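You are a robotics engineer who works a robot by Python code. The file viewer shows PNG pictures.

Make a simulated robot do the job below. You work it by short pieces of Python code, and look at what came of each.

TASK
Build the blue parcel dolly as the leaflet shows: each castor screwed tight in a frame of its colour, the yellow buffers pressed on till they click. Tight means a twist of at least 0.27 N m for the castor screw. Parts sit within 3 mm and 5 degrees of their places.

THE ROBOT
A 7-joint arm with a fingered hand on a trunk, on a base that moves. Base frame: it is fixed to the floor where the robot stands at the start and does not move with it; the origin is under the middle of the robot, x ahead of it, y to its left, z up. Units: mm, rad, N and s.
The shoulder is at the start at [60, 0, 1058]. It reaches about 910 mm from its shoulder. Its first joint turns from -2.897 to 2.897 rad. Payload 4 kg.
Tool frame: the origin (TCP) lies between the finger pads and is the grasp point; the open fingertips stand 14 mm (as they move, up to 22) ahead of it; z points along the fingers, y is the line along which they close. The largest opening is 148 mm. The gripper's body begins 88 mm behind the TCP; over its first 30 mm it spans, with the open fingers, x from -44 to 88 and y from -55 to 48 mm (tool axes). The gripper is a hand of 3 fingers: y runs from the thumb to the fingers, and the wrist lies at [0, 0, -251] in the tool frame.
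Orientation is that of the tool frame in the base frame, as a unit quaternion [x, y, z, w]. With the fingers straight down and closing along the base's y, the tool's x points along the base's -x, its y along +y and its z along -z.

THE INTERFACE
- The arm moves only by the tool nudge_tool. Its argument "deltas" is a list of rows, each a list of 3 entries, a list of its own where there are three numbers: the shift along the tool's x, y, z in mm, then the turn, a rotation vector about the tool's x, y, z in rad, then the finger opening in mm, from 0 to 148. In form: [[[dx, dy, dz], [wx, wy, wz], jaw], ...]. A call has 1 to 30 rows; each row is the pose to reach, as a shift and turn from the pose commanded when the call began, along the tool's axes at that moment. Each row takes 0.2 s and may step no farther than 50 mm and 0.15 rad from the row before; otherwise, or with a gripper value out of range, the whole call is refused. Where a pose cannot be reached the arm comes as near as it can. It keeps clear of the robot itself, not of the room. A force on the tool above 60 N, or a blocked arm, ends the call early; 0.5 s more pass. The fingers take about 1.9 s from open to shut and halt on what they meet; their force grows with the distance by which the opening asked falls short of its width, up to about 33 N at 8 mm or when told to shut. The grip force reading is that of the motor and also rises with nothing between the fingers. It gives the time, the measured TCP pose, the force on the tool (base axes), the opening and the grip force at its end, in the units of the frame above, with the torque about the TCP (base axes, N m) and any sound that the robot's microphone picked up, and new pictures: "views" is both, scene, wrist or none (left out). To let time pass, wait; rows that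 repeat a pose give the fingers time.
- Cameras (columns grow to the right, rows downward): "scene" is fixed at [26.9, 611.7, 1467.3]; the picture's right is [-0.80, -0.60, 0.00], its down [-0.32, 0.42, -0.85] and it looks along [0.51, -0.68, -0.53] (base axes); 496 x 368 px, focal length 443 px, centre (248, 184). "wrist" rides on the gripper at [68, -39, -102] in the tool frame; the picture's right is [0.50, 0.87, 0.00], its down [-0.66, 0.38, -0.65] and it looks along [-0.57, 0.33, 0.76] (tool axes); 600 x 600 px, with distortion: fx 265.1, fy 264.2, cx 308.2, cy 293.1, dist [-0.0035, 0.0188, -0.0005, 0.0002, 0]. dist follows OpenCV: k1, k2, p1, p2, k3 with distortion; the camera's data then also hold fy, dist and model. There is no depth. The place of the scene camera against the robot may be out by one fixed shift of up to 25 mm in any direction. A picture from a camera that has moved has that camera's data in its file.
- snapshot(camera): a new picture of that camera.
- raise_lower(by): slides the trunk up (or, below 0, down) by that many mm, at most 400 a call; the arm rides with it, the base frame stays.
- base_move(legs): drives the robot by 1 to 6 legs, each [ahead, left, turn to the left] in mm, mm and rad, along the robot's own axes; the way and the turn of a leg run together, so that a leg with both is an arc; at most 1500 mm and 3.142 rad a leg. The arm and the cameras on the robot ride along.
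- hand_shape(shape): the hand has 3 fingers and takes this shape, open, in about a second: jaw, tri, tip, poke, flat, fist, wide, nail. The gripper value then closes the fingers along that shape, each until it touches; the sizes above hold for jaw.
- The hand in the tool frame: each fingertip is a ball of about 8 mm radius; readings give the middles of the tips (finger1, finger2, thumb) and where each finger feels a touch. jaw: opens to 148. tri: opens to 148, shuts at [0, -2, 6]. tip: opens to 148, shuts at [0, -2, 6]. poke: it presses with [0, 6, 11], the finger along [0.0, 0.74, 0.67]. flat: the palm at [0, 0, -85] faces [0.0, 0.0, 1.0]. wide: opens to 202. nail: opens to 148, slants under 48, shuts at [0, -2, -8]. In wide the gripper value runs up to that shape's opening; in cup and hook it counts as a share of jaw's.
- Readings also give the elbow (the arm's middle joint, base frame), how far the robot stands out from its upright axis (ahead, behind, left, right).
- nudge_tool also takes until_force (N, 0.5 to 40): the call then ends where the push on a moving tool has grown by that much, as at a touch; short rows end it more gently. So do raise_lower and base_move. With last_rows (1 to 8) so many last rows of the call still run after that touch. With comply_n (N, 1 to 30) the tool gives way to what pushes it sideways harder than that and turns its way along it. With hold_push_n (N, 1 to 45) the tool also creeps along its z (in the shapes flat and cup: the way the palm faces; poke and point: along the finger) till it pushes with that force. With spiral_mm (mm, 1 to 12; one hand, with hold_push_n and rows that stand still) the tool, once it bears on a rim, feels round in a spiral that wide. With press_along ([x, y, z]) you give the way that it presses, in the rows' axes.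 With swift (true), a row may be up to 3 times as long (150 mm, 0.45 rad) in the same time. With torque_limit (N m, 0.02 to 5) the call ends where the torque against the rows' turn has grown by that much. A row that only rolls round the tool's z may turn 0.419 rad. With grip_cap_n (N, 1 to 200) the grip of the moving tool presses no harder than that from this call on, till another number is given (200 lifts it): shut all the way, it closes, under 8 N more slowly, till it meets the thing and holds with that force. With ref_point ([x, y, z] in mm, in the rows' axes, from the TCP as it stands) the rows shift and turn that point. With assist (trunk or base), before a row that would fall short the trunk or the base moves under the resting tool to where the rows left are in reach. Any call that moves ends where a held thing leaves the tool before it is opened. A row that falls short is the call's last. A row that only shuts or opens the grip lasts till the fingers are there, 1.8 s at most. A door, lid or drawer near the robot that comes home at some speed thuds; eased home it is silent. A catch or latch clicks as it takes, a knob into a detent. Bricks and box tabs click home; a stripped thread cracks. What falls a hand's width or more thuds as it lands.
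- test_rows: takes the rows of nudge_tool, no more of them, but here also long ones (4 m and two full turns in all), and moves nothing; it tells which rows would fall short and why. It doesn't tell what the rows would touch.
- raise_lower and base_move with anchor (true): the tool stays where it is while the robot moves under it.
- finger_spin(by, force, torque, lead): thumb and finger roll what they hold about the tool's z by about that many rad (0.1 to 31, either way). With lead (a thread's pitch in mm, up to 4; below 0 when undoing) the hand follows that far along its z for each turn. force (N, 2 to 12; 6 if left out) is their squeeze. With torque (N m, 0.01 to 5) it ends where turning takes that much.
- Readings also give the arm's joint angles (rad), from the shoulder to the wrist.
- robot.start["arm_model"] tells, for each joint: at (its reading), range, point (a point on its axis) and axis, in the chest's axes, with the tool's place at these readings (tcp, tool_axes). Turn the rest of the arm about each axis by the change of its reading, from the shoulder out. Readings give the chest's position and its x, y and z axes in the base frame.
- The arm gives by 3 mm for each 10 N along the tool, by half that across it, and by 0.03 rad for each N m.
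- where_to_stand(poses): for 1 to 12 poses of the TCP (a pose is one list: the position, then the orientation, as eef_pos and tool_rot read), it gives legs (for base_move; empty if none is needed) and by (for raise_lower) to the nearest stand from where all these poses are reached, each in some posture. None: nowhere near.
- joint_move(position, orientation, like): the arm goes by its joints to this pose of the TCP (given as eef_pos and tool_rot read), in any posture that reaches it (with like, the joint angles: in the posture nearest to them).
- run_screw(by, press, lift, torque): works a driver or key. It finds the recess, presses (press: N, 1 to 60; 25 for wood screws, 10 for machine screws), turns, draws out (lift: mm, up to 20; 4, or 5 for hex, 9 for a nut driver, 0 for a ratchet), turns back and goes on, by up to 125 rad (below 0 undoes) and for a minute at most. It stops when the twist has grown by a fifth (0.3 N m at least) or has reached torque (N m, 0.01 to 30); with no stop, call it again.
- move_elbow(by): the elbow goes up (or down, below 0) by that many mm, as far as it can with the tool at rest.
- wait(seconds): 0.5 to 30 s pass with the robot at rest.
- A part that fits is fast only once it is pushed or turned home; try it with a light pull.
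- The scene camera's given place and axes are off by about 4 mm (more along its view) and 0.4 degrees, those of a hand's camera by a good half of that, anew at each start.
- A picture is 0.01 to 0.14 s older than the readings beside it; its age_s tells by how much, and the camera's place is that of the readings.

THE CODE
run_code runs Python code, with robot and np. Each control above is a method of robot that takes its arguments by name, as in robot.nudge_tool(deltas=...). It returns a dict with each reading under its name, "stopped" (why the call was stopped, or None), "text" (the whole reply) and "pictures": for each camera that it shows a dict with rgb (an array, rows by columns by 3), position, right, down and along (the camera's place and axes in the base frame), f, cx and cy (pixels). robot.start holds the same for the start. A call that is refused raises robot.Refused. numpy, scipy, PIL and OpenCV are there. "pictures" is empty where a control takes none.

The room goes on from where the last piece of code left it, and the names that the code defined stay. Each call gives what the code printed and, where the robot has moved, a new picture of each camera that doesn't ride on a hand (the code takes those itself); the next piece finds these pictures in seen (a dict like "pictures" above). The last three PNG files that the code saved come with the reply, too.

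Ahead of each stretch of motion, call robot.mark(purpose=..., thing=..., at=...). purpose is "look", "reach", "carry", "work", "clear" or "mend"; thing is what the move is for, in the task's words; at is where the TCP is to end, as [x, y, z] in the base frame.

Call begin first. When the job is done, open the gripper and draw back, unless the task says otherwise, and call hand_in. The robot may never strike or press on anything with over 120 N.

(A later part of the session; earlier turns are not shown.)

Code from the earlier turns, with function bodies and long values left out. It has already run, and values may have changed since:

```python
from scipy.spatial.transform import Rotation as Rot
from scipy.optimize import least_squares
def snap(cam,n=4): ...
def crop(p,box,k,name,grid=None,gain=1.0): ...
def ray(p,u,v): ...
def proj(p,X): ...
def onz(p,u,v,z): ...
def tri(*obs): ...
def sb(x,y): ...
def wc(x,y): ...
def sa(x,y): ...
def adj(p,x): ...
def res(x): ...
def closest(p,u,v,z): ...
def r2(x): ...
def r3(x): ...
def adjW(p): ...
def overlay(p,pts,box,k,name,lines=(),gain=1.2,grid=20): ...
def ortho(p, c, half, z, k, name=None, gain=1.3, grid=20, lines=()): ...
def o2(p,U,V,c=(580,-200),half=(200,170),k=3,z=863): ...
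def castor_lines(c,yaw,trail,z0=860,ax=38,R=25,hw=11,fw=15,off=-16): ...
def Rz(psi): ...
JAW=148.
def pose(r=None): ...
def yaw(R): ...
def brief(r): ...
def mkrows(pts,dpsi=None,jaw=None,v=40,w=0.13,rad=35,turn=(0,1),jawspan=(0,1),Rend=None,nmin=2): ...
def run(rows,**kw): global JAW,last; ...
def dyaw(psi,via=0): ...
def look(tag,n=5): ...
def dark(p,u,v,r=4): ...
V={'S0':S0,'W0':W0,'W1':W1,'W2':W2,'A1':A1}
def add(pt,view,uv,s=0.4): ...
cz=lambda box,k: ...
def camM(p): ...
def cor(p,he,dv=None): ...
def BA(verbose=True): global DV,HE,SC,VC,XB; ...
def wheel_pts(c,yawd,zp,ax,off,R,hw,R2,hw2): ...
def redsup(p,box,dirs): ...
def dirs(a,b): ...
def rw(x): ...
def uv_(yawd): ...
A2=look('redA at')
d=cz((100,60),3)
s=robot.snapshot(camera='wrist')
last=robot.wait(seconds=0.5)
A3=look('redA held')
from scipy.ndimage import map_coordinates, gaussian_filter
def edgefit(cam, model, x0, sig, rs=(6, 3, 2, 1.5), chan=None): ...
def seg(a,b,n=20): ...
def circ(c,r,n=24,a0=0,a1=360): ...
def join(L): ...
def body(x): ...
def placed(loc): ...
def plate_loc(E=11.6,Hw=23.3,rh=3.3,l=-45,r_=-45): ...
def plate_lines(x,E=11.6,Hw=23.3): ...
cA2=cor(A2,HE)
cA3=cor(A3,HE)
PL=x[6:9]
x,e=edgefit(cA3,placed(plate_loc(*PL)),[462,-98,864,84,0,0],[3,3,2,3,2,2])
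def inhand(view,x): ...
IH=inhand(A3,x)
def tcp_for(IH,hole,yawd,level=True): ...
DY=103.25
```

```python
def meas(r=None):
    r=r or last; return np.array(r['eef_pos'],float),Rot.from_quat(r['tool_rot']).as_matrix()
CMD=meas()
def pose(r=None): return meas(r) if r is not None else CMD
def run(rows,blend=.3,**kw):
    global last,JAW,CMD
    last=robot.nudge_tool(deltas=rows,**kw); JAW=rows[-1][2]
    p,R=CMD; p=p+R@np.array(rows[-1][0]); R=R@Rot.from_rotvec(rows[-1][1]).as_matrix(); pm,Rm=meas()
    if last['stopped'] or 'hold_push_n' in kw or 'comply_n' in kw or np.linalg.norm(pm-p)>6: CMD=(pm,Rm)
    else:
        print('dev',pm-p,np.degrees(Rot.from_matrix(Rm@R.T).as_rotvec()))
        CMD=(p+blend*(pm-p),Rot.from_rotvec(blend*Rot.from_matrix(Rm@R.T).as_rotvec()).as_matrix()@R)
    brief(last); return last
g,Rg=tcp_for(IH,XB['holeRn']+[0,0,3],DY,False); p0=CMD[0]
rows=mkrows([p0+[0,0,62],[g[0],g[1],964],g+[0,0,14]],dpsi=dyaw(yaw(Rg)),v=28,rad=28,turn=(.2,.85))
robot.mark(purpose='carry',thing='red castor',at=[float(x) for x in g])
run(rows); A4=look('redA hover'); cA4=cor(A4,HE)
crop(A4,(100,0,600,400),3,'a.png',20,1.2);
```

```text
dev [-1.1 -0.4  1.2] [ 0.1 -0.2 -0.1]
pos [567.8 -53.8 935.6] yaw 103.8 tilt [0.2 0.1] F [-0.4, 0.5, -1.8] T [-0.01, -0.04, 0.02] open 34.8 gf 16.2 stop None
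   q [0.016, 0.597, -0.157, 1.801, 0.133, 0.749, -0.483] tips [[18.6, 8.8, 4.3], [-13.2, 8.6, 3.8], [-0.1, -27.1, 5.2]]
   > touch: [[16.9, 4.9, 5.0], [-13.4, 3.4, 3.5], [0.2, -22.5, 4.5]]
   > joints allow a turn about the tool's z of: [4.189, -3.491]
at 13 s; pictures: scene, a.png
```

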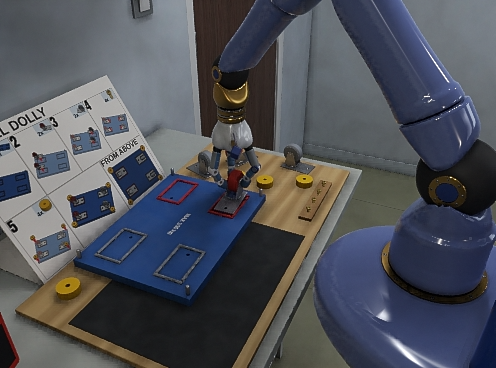

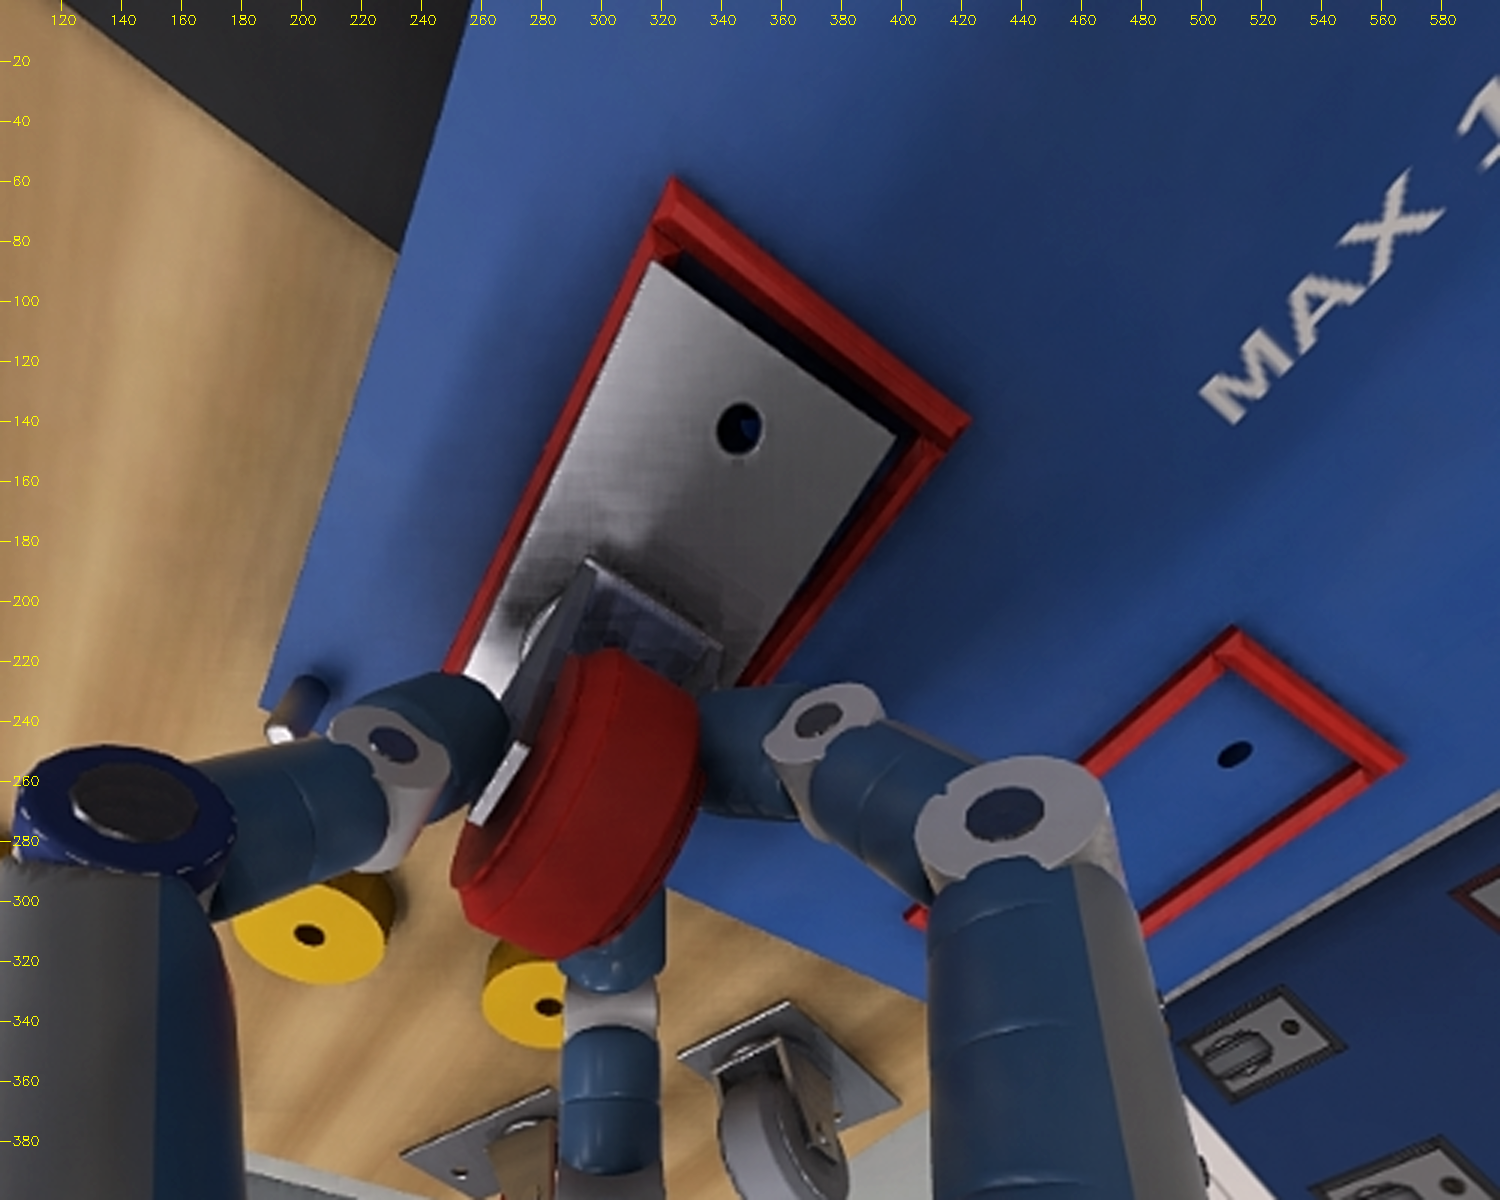

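```python
def pnp(cam,loc,uvs,x0,sig):
    loc=np.array(loc,float); x0=np.array(x0,float)
    def r(x):
        o,R=body(x); return np.r_[((proj(cam,o+loc@R.T)-np.array(uvs))/.7).ravel(),(x-x0)/sig]
    return least_squares(r,x0).x
def from_hand(IH,view):
    p,R=pose(view['r']); Rb=R@IH[1]; y=yaw(Rb); w=(Rot.from_matrix(Rb)*Rot.from_rotvec([0,0,-np.radians(y)])).as_rotvec(); return np.r_[p+R@IH[0],y,np.degrees(w[:2])]
e_=cz((100,0),3); E,Hw,rh=PL
x0=pnp(cA4,[(E,Hw,0),(E,-Hw,0),(0,0,0),(-45,Hw,0)][:3],[e_(652,260),e_(899,436),e_(739,428)],from_hand(IH,A4),[3,3,3,3,4,4]); print(from_hand(IH,A4),x0)
x,e=edgefit(cA4,placed(plate_loc(*PL,l=-55,r_=-48)),x0,[3,3,3,3,4,4],rs=(4,2,1.5)); print(x,e); xA4=x
# frame: outer foot outline, origin at deck hole
def frame_lines(x,fe=17,fw=29,h=0):
    o,R=body(x); return [o+np.array([(fe,fw,h),(fe,-fw,h),(-57-fe,-fw,h),(-57-fe,fw,h),(fe,fw,h)])@R.T]
xf=np.r_[XB['holeRn'],DY,0,0]
overlay(cA4,[],(230,40,440,260),6,'a.png',plate_lines(x)+frame_lines(xf,18,30,2))
overlay(VC['A1'],[],(440,60,600,200),8,'b.png',frame_lines(xf,18,30,2))
crop(A4,(440,190,590,320),8,'c.png',20,1.2);
```

```text
[550.3  -1.2 897.9 103.1   0.3  -0.5] [547.8  -4.9 891.3 104.7   0.4   2.7]
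[548.1  -5.  889.3 104.4  -5.3  -3.8] (0.12, 105, 109)
at 13 s; pictures: a.png, b.png, c.png
```

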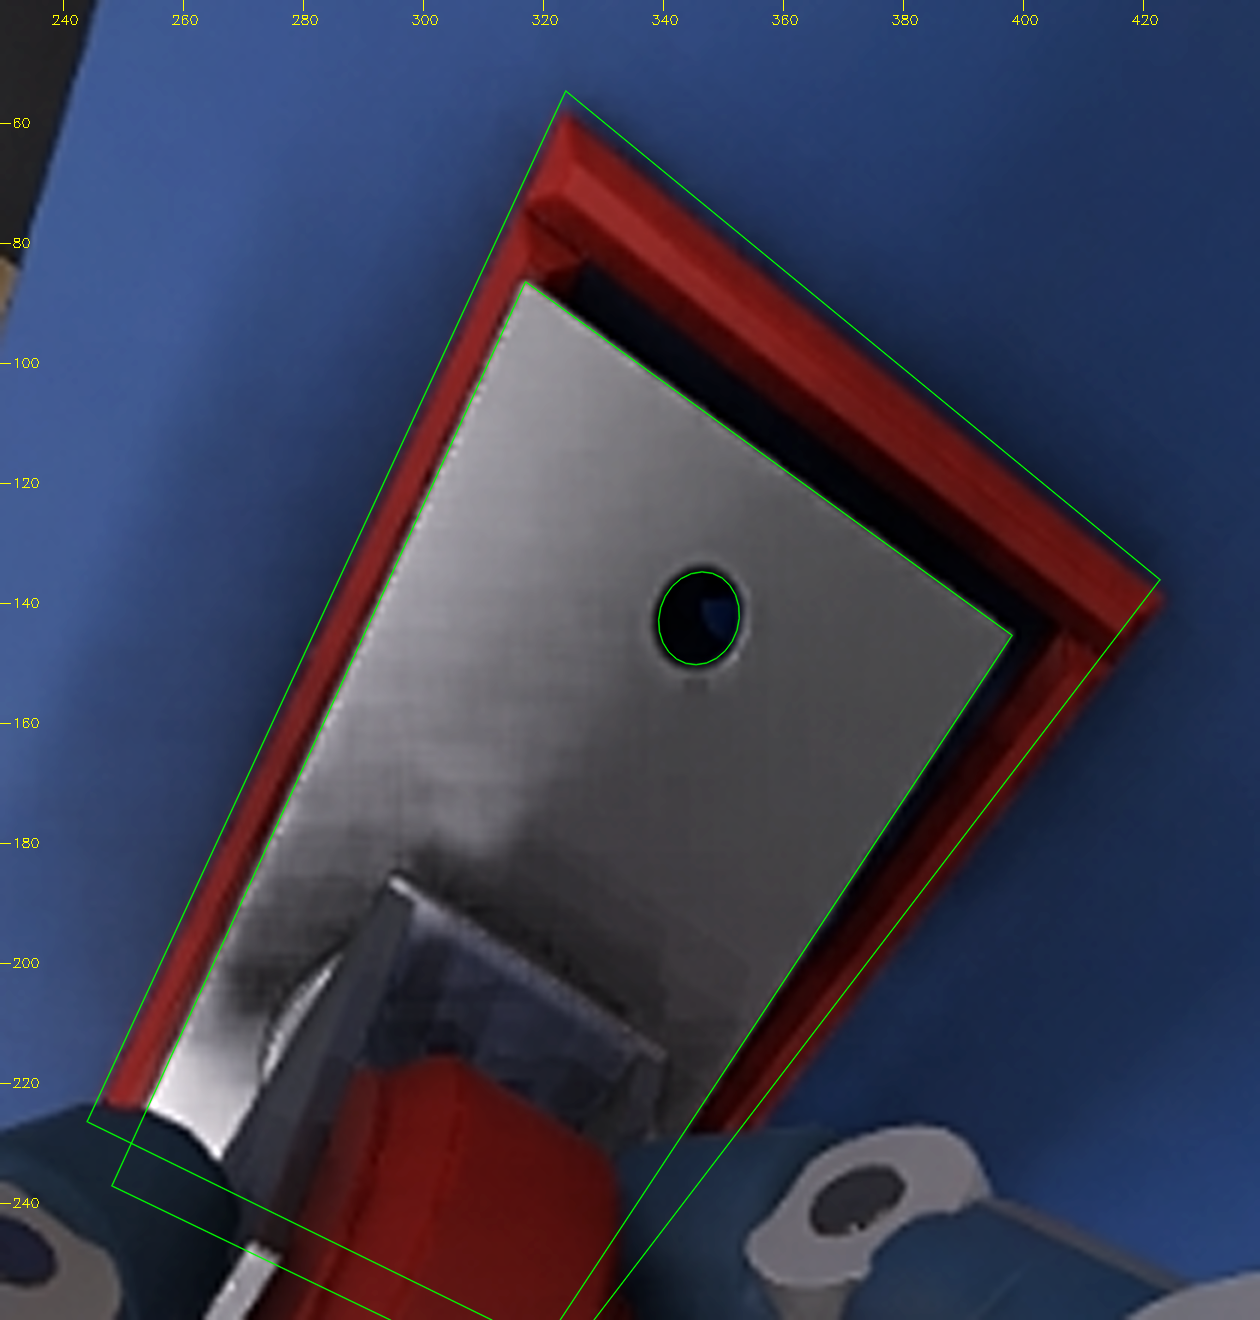

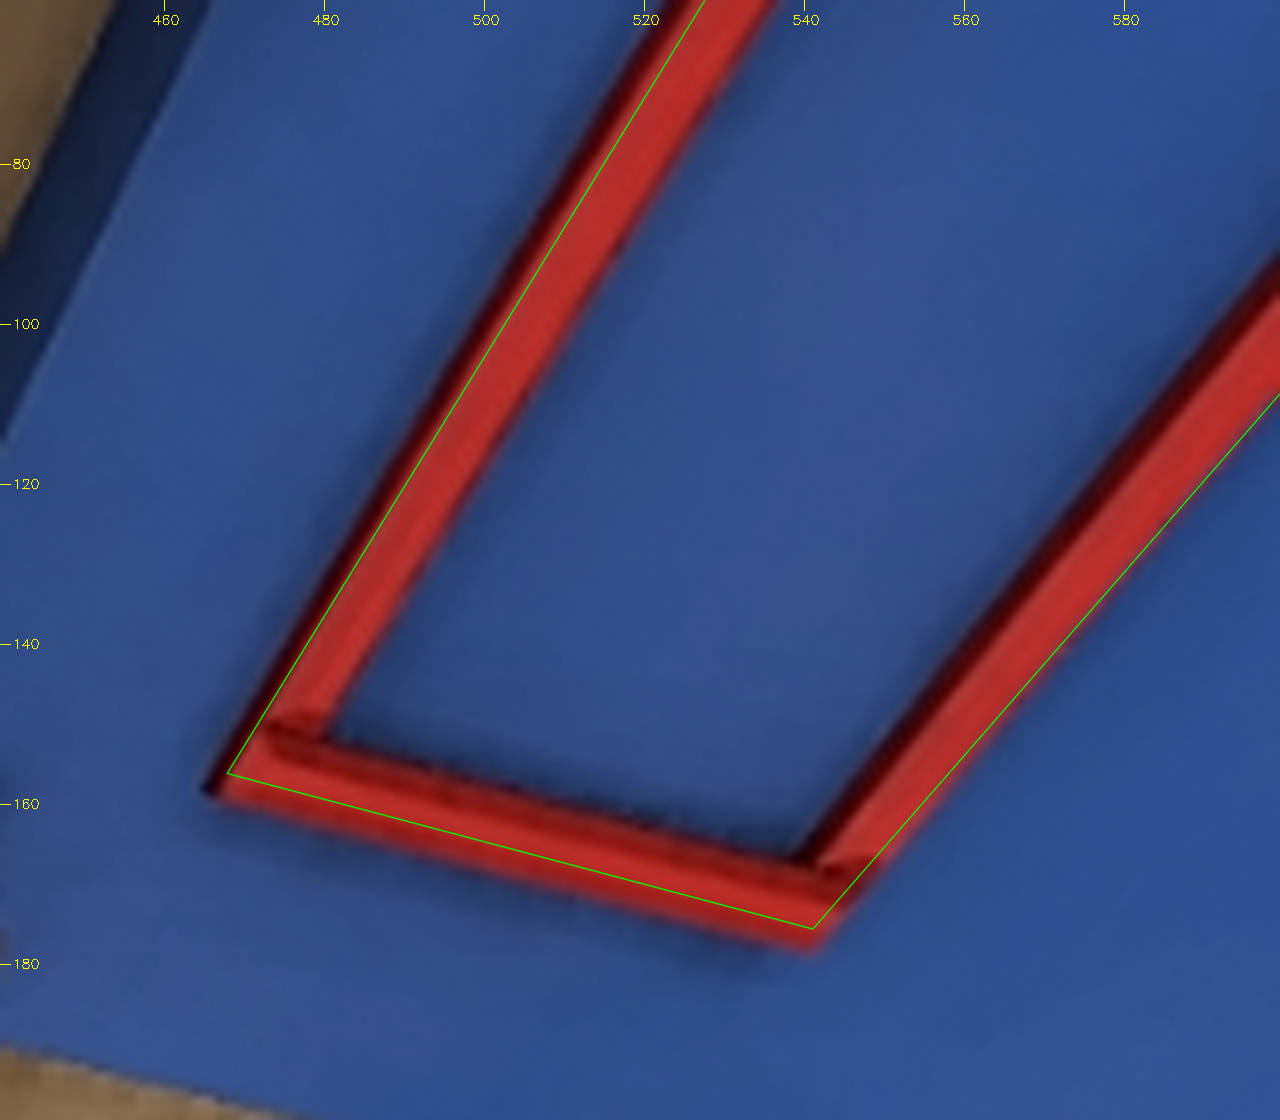

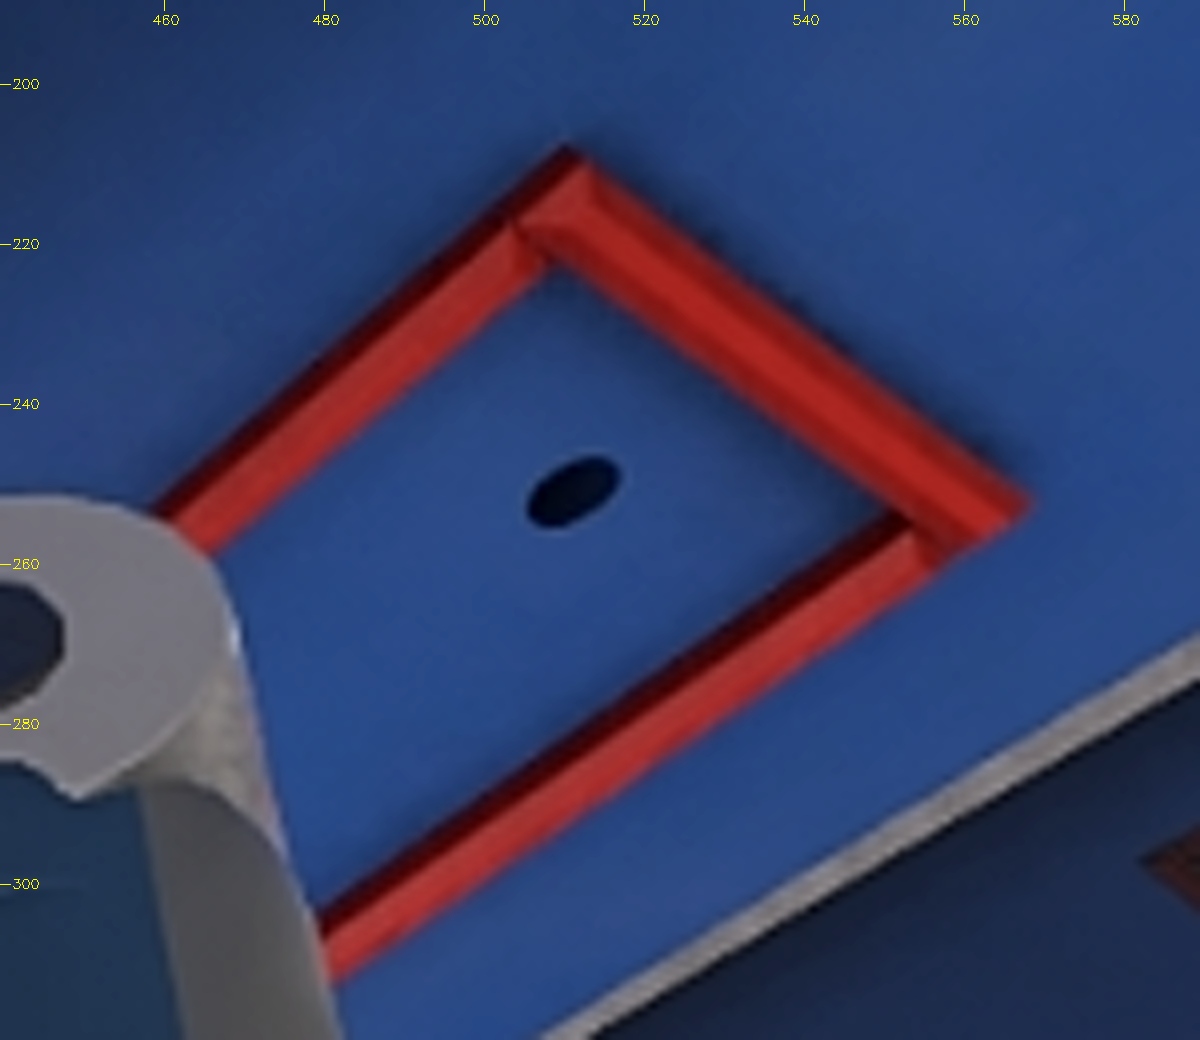

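```python
V['A4']=A4
add('holeRf','A4',dark(A4,511.5,250.5,9),.4); add('buf2','A4',dark(A4,*e_(309,935),8),.4); add('buf3','A4',dark(A4,*e_(549,1007),6),.5); add('redB_hole','A4',e_(459,1172),.6); add('deckRn','A4',e_(259,706),.7)
BA(False); print({k:XB[k] for k in XB if k[0] in 'hp'},DV['A4'])
cA4=VC['A4']; zd=np.mean([XB[k][2] for k in XB if k.startswith('hole')]); u,v=uv_(DY)
def dk(Xp,h): d=Xp-XB[h]; return np.array([d@u,d@v,Xp[2]-zd])
c8=cz((440,190),8); c6=cz((230,40),6); b8=cz((440,60),8)
for nm,q,h in [('outer foot L',(568,143),0),('outer top L',(590,165),3),('outer R',(1033,503),3),('inner foot R',(905,512),0),('inner top L',(553,265),3)]: print('far',nm,dk(onz(cA4,*c8(*q),zd+h),'holeRf'))
for nm,q,h in [('outer L',(566,114),3),('outer R',(1166,599),3),('inner L',(585,260),2),('inner R',(1055,628),2)]: print('near',nm,dk(onz(cA4,*c6(*q),zd+h),'holeRn'))
for nm,q,h in [('outer foot',(201,790),0),('outer R',(812,952),3),('inner foot R',(790,862),0),('inner L',(333,738),2)]: print('A1',nm,dk(onz(VC['A1'],*b8(*q),zd+h),'holeRn'))
A5=look('redA hover again'); x,e=edgefit(cor(A5,HE,DV['A4']),placed(plate_loc(*PL,l=-55,r_=-48)),xA4,[3,3,3,3,4,4],rs=(4,2,1.5)); print(x,e)
```

```text
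HE [ 1.6 -0.3 -0.5 -1.8  0.7  2.6] +- [1.1 1.5 1.6 2.  2.6 2.8] SC [-1.8  1.  -8.1  3.3  2.  -0.8] rms 0.35779582186021436
{'holeGf': array([648.4, 183.7, 879.3]), 'holeGn': array([515.8, 152.8, 879. ]), 'holeRf': array([683.9,  29.8, 879.3]), 'holeRn': array([552.2,  -1. , 878.7]), 'pinRn': array([ 521.3, -101.5,  898.1])} [-0.3  0.2  0.2 -0.   0.   0. ]
far outer foot L [18.7 29.8  0. ]
far outer top L [18.3 29.4  3. ]
far outer R [ 18.4 -31.    3. ]
far inner foot R [ 12.7 -26.7   0. ]
far inner top L [12.  24.1  3. ]
near outer L [18.1 30.3  3. ]
near outer R [ 18.2 -30.4   3. ]
near inner L [12.  24.7  2. ]
near inner R [ 11.9 -24.2   2. ]
A1 outer foot [-76.5  30.5   0. ]
A1 outer R [-76.3 -30.5   3. ]
A1 inner foot R [-70.5 -25.    0. ]
A1 inner L [-70.1  23.1   2. ]
[548.   -4.3 889.3 104.3  -5.3  -4.2] (0.12, 105, 109)
at 13 s; pictures: none, as the robot has not moved
```

```python
def servo(x,hole,yawd,tilt=1.0):
    o,Rb=body(x); Rt=Rot.from_rotvec([0,0,np.radians(yawd)]).as_matrix(); dR=Rt@Rb.T; p,R=CMD
    return np.array(hole)+dR@(p-o),dR@R
def goto(p,R=None,via=(),**kw):
    R=CMD[1] if R is None else R
    return mkrows(list(via)+[p],dpsi=dyaw(yaw(R)),Rend=R,**kw)
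DY=103.2
g,Rg=servo(x,[552.2,-1.0,889.5],DY); print(g,np.degrees(Rg[:2,2]))
run(goto(g,Rg,v=6,w=.04,nmin=4)); A6=look('redA level'); cA6=cor(A6,HE)
x,e=edgefit(cA6,placed(plate_loc(*PL,l=-55,r_=-48)),[552.2,-1,889.5,DY,0,0],[3,3,3,3,4,4],rs=(6,3,2,1.5)); print(x,e)
def frame_lines(hole,yawd,h=3):
    o,R=body(np.r_[hole,yawd,0,0]); return [o+np.array([(a,w,z),(a,-w,z),(b,-w,z),(b,w,z),(a,w,z)])@R.T for a,b,w,z in [(18.2,-76.4,30.4,h)]]
overlay(cA6,[],(220,40,440,280),5,'a.png',plate_lines(x)+frame_lines(XB['holeRn'],DY))
```

```text
[574.8 -54.6 928.6] [-4.   5.4]
dev [-1.5 -0.5 -0.3] [ 0.2 -0.  -0.3]
pos [573.3 -55.1 928.3] yaw 102.4 tilt [-4.   5.7] F [-0.1, -1.2, -2.1] T [-0.02, -0.03, 0.01] open 35.6 gf 16.0 stop None
   q [0.099, 0.675, -0.112, 1.677, 0.197, 0.888, -0.543] tips [[18.6, 8.8, 4.3], [-13.2, 8.6, 3.8], [-0.1, -27.1, 5.2]]
   > touch: [[17.0, 5.2, 5.5], [-13.1, 3.0, 4.0], [-0.4, -22.0, 4.8]]
   > joints allow a turn about the tool's z of: [4.189, -3.316]
[552.8  -1.3 888.1 103.1  -3.    0.8] (0.12, 103, 109)
at 14 s; pictures: scene, a.png
```

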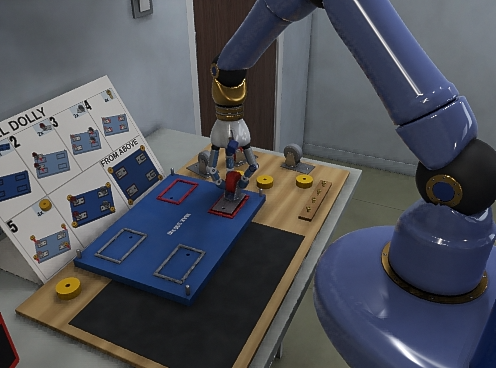

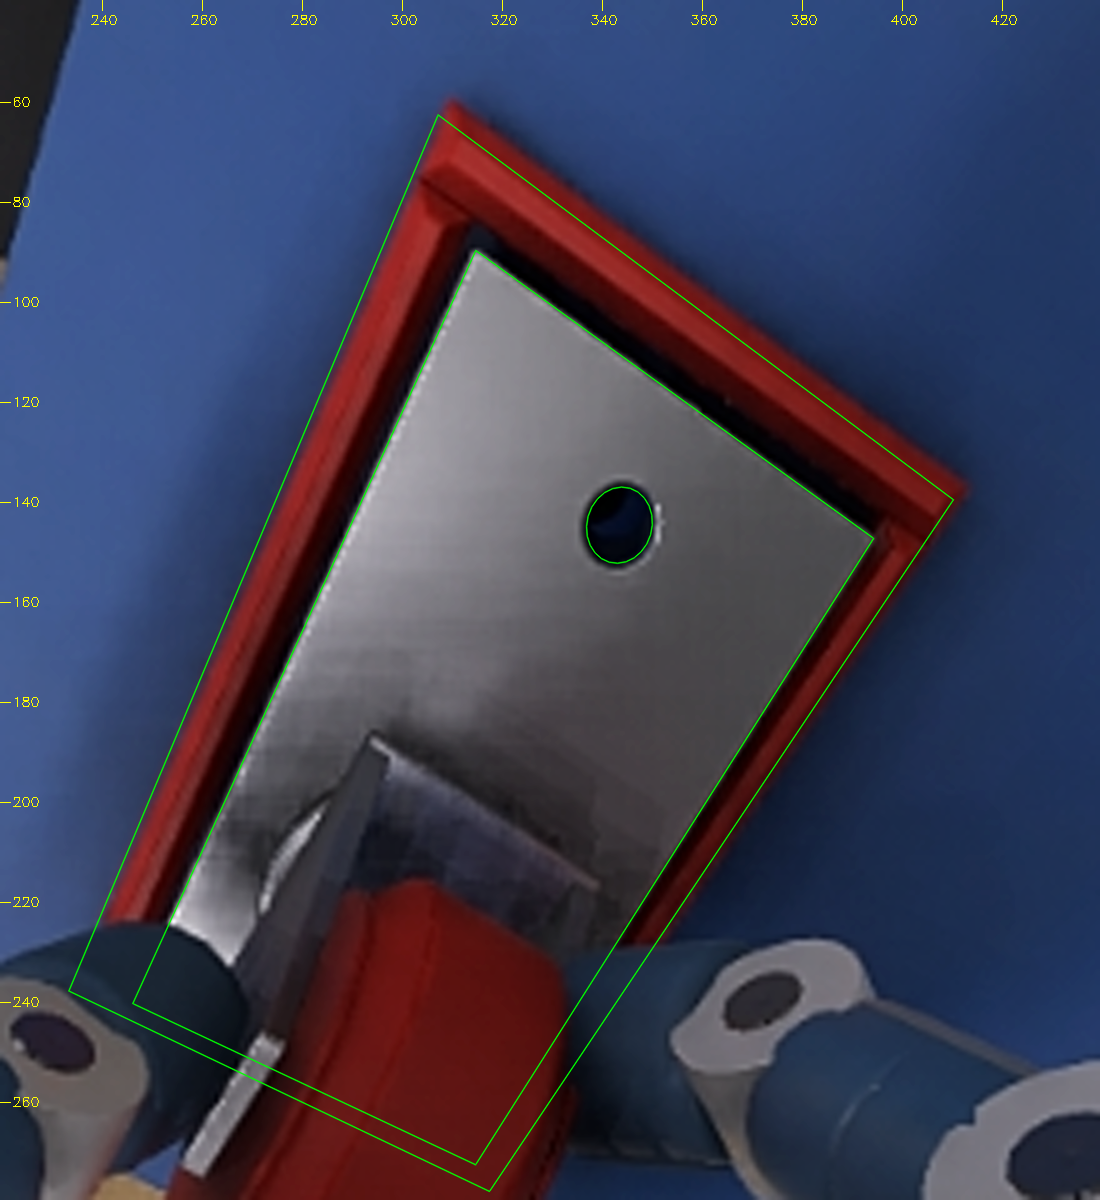

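```python
def frame_loc(l=-55,r_=-50,h=3): return join([seg((16,30.4,h),(l,30.4,h),30),seg((18.2,28,h),(18.2,-28,h),30),seg((16,-30.4,h),(r_,-30.4,h),30)])
def fitframe(cam,hole,chan=(1,0,-1),**kw):
    return edgefit(cam,placed(frame_loc(**kw)),np.r_[hole,DY,0,0],[3,3,1.5,1,.1,.1],rs=(5,3,1.5),chan=chan)
xf,e=fitframe(cA6,XB['holeRn']); print(xf,e, fitframe(cA4,XB['holeRn']))
overlay(cA6,[],(220,40,440,280),5,'a.png',plate_lines(x)+frame_lines(xf[:3],xf[3]))
def axle_shift(x,xf,off=-58.3):
    o,Rb=body(x); a=o+Rb@[off,0,35]; o2_,Rf=body(xf); b=o2_+Rf@[off,0,38]; return b-a
sh=axle_shift(x,xf); print(sh,xf[3]-x[3])
```

```text
[552.2   0.6 879.6 103.3  -0.   -0. ] (0.11, 84, 90) (array([551.7,  -1. , 879.8, 103.3,   0. ,  -0. ]), (0.11, 85, 90))
[-0.9  0.  -8.2] 0.21276384732482256
at 14 s; pictures: a.png
```

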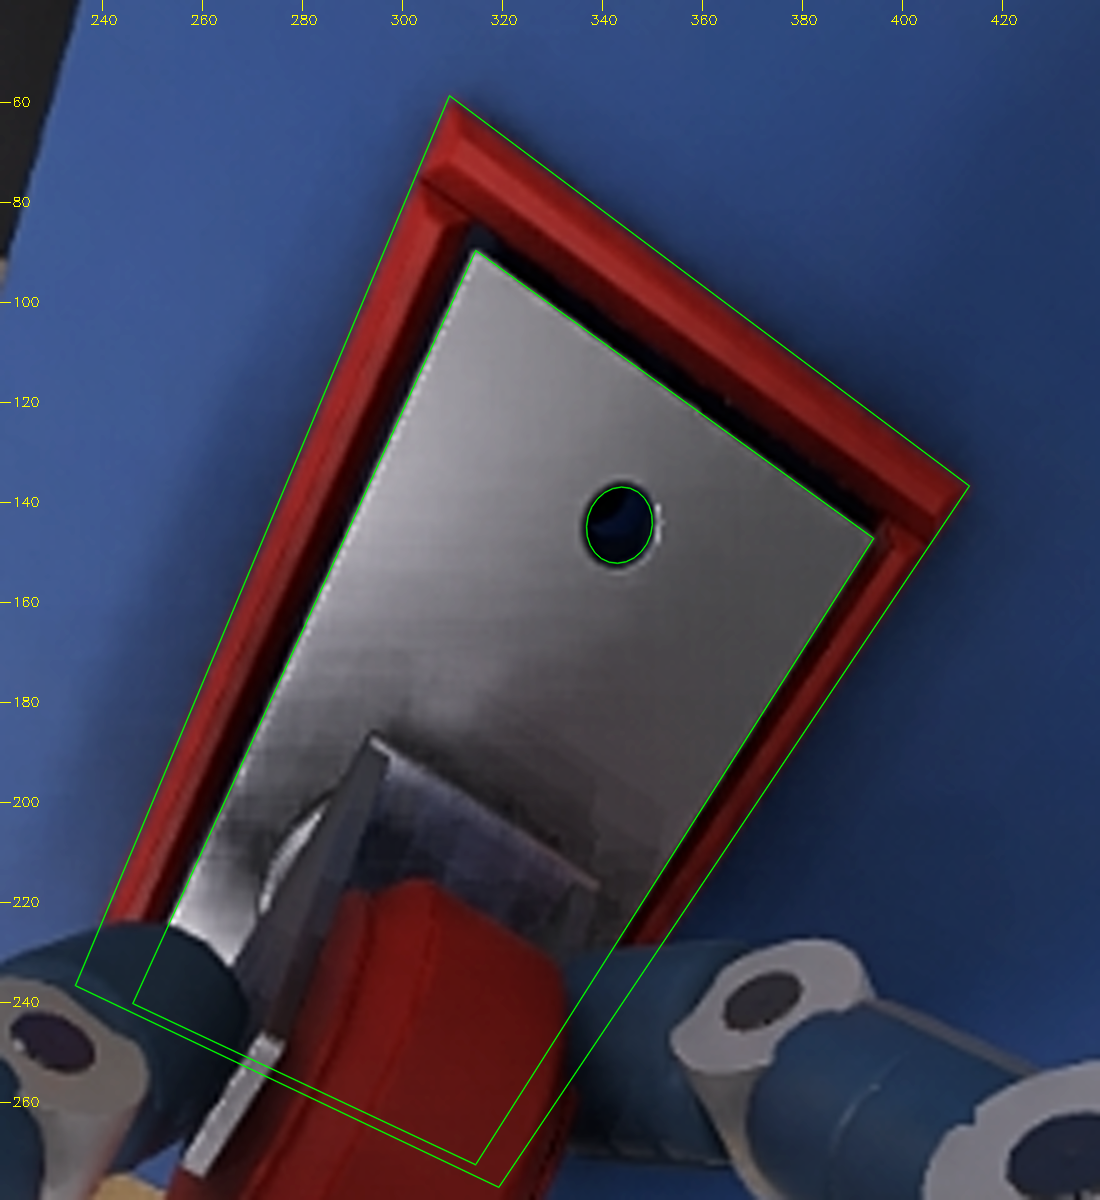

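```python
def down_rows(sh,depth,step=2.5):
    R=CMD[1]; N=int(np.ceil(depth/step)); return [[[float(a) for a in R.T@np.array([sh[0]*min(1,i/2),sh[1]*min(1,i/2),-depth*i/N])],[0,0,0],JAW] for i in range(1,N+1)]
run(down_rows([-0.6,0.4],12.5,2),until_force=5)
A7=look('redA down'); c7=cor(A7,HE)
xf,e=fitframe(c7,XB['holeRn']); print(xf,e)
x,e=edgefit(c7,placed(plate_loc(*PL,l=-55,r_=-48)),xf+[0,0,3,0,0,0],[3,3,3,3,4,4],rs=(3,2,1.5)); print(x,e)
crop(A7,(220,40,440,280),5,'a.png',20,1.3);
```

```text
pos [574.5 -53.  922. ] yaw 102.5 tilt [-4.   5.8] F [0.5, -0.1, -1.0] T [0.0, -0.03, -0.02] open 35.9 gf 15.9 stop stopped in row 6: the force on the tool changed by as much as was asked; the commanded pose now lies on the row's line, as far along as the tool got
   q [0.101, 0.684, -0.108, 1.682, 0.201, 0.874, -0.545] tips [[18.6, 8.8, 4.3], [-13.9, 7.2, 3.3], [-1.1, -27.8, 4.8]]
   > touch: [[16.5, 5.0, 5.2], [-13.4, 2.5, 3.9], [0.5, -22.7, 5.3]]
   > joints allow a turn about the tool's z of: [4.189, -3.316]
   > stopped in row 6: the force on the tool changed by as much as was asked; the commanded pose now lies on the row's line, as far along as the tool got
[551.1  -0.1 879.8 103.3   0.   -0. ] (0.11, 82, 90)
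[551.3  -0.2 884.1 103.2  -0.8   0.9] (0.11, 104, 109)
at 16 s; pictures: scene, a.png
```

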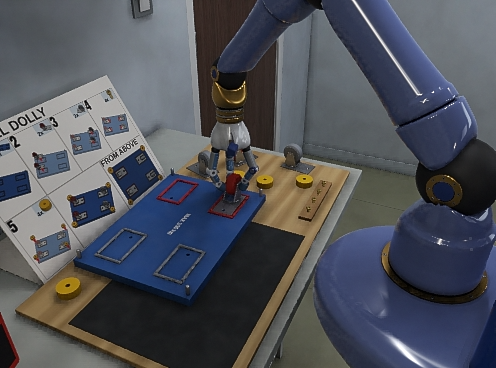

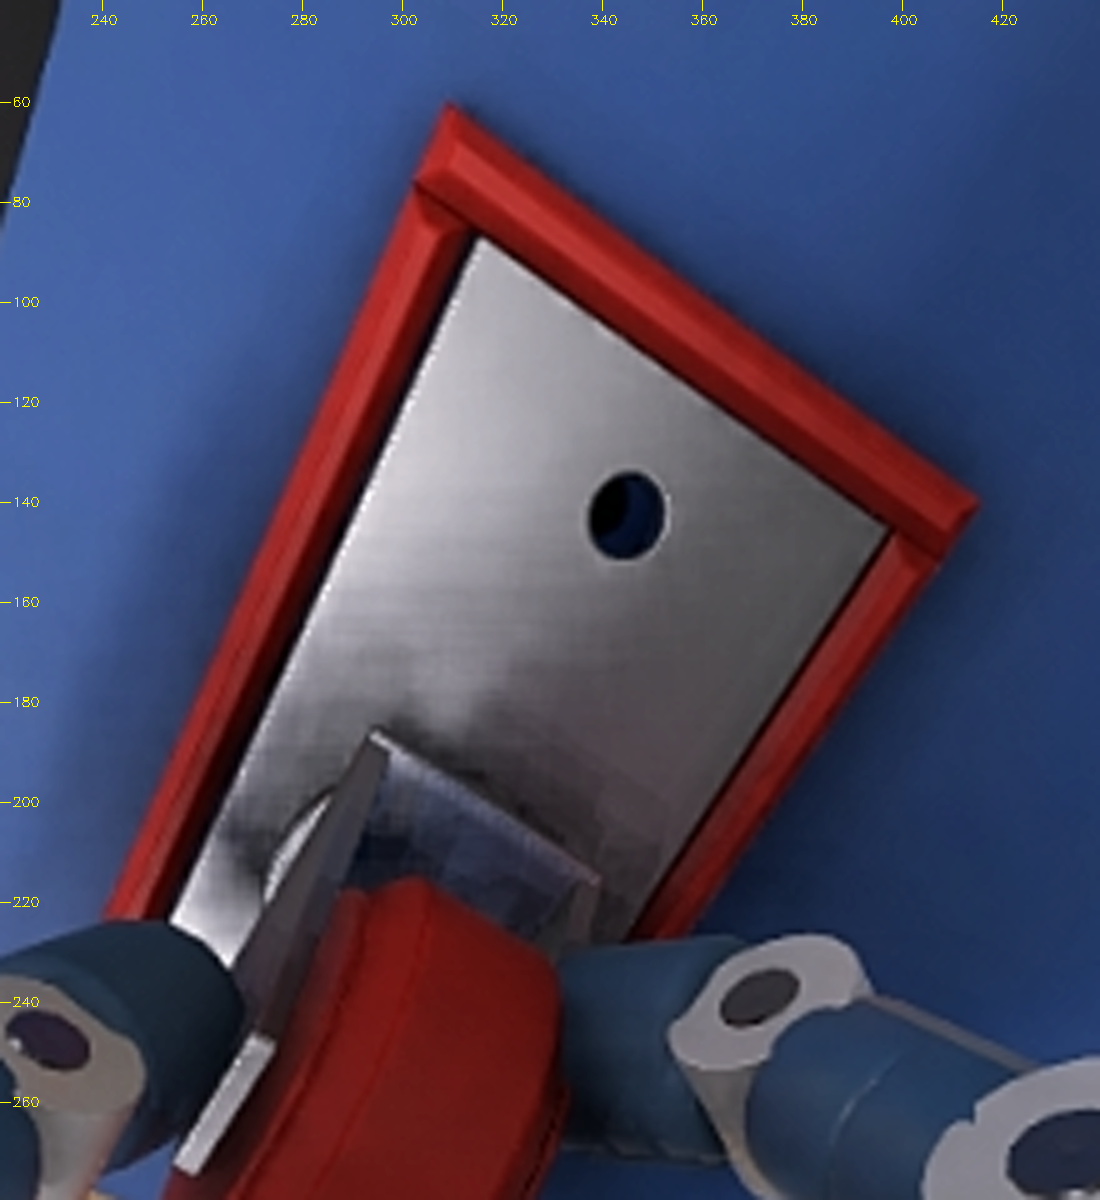

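```python
robot.mark(purpose='clear',thing='red castor',at=[float(a) for a in CMD[0]])
run([[[0,0,0],[0,0,0],62]])
A8=look('redA free'); c8_=cor(A8,HE)
xf,e=fitframe(c8_,XB['holeRn']); print(xf,e)
x,e=edgefit(c8_,placed(plate_loc(*PL,l=-60,r_=-48)),xf+[0,0,3,0,0,0],[3,3,3,3,4,4],rs=(3,2,1.5)); print(x,e)
crop(A8,(200,40,440,300),5,'a.png',20,1.3)
# red B from the far views
def fitplate_far(views,x0):
    out=[]
    for cam in views:
        loc=join([seg((10,23.2,0),(-30,23.2,0),15),seg((11.3,21,0),(11.3,-21,0),15),seg((10,-23.2,0),(-30,-23.2,0),15)])
        out.append(edgefit(cam,placed(loc),x0,[3,3,.1,4,.1,.1],rs=(2.5,1.5)))
    return out
for o in fitplate_far([VC['W0'],VC['W2'],VC['A4'],VC['A1']],np.r_[XB['redB_hole'][:2],863.3,-98,0,0]): print(o)
u,v=uv_(262); gB=XB['redB_hole']-56.5*u+4.5*Rz(262)[:,1]; gB[2]=902; print(gB)
p0=CMD[0]; rows=mkrows([p0+[0,0,70],gB+[0,0,88],gB+[0,0,55]],dpsi=dyaw(262,160),v=35,w=.14,turn=(.15,.95),jaw=70)
print(len(rows),robot.test_rows(deltas=rows)['text'])
```

```text
dev [ 0.6 -1.3 -0.4] [-0.3  0.1  0. ]
pos [575.1 -54.3 921.6] yaw 102.5 tilt [-4.   5.6] F [-0.3, -0.7, 0.3] T [0.0, 0.0, -0.04] open 61.3 gf 0.1 stop None
   q [0.101, 0.688, -0.108, 1.679, 0.199, 0.876, -0.545] tips [[33.2, 18.9, 5.6], [-32.5, 19.5, 5.1], [-0.5, -38.6, 6.0]]
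   > mean force: [0.05, 0.24, 0.01]
   > joints allow a turn about the tool's z of: [4.189, -3.316]
[552.7   0.6 880.1 103.3  -0.   -0. ] (0.12, 90, 90)
[552.9   0.3 883.8 103.7  -0.    0.1] (0.02, 109, 109)
(array([ 679.3, -274.6,  863.3,  -99.2,   -0. ,   -0. ]), (0.49, 45, 45))
(array([ 680.5, -275. ,  863.3,  -98.4,   -0. ,   -0. ]), (0.27, 44, 45))
(array([ 680.5, -272.8,  863.3,  -98.8,   -0. ,   -0. ]), (0.11, 34, 45))
(array([ 680.4, -273.5,  863.3,  -98.5,   -0. ,   -0. ]), (0.22, 43, 45))
[ 685.3 -217.4  902. ]
30 every row is in reach
fingertips at the last pose, as now bent (base frame): [[662.0, -248.0, 953.0], [671.0, -183.0, 952.0], [724.0, -223.0, 953.0]]
at 17 s; pictures: scene, a.png
```

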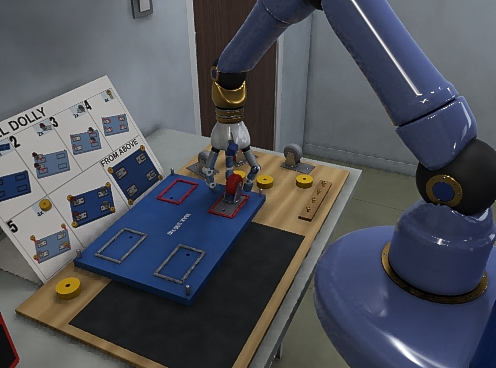

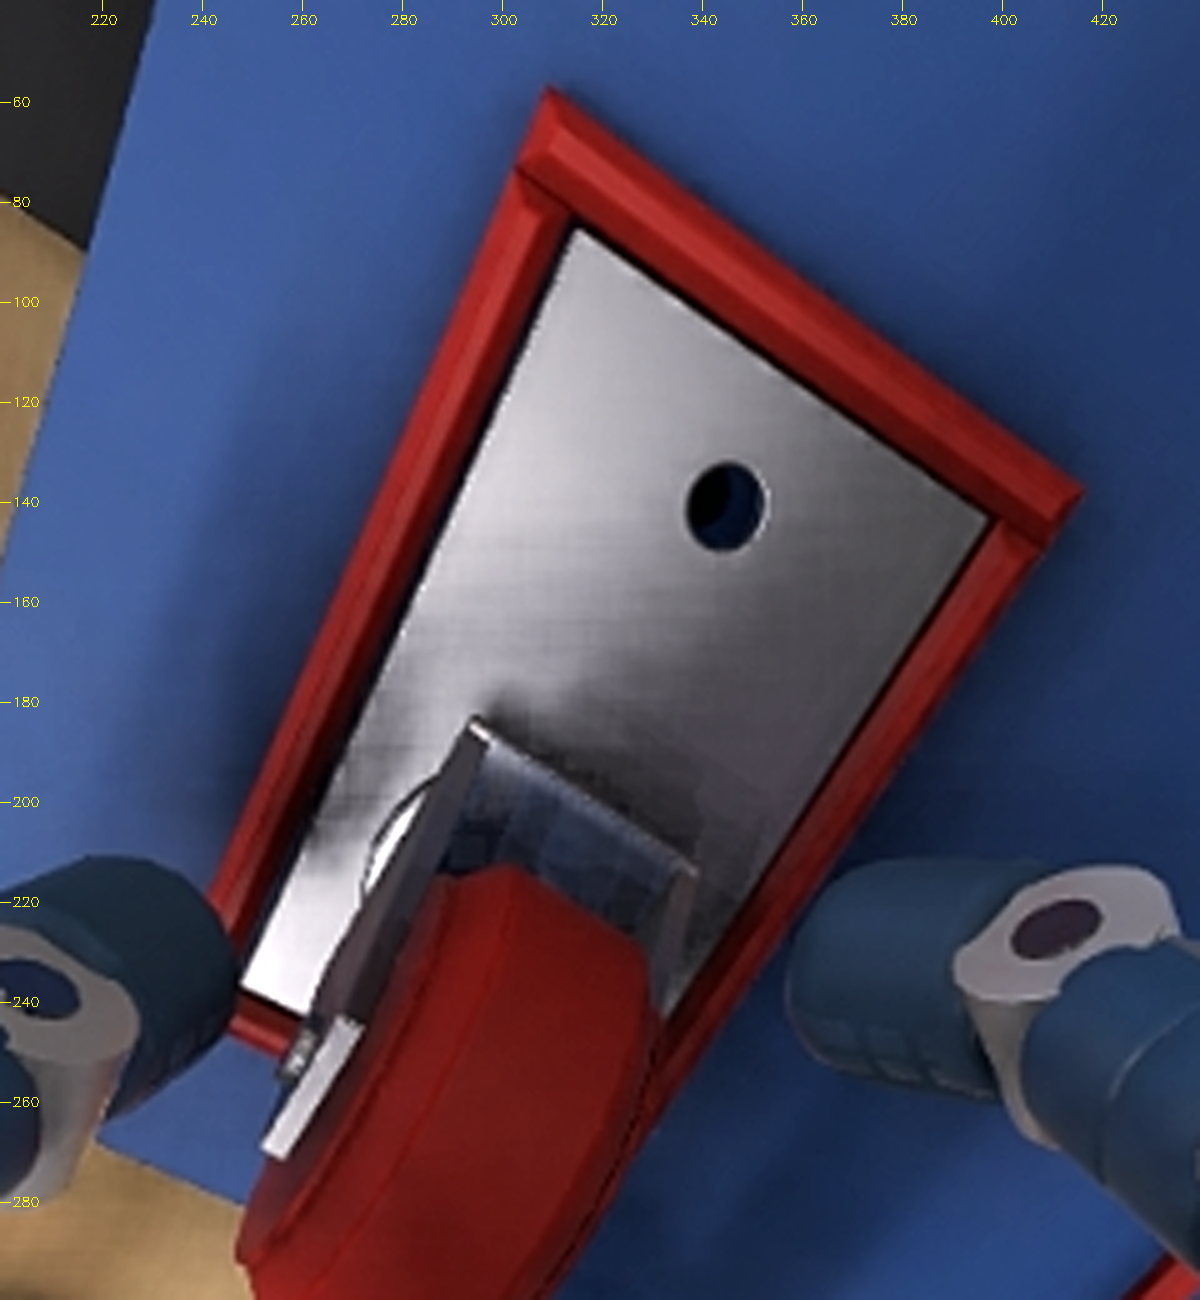

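```python
robot.mark(purpose='reach',thing='second red castor',at=[float(a) for a in gB])
run(rows); B1=look('redB pre'); cB1=cor(B1,HE)
x,e=edgefit(cB1,placed(plate_loc(*PL,l=-55,r_=-40)),[680.4,-273.5,863.8,261.3,0,0],[3,3,1,3,.1,.1]); print(x,e); xB=x
overlay(cB1,[],(100,0,600,400),3,'a.png',plate_lines(x))
```

```text
dev [ 0.1  0.9 -0.1] [-0.2  0.1  0.5]
pos [ 685.4 -216.5  956.9] yaw -97.5 tilt [-0.1 -0.2] F [-0.8, -0.6, -0.3] T [0.02, 0.0, 0.01] open 69.1 gf 0.0 stop None
   q [0.74, 1.206, 1.002, 0.895, -0.929, 1.401, -3.018] tips [[36.6, 21.0, 5.7], [-36.6, 20.9, 6.1], [0.0, -42.0, 5.9]]
   > joints allow a turn about the tool's z of: [6.283, 0.0]
[ 682.7 -270.2  861.1  260.2   -0.    -0. ] (0.12, 109, 109)
at 24 s; pictures: scene, a.png
```

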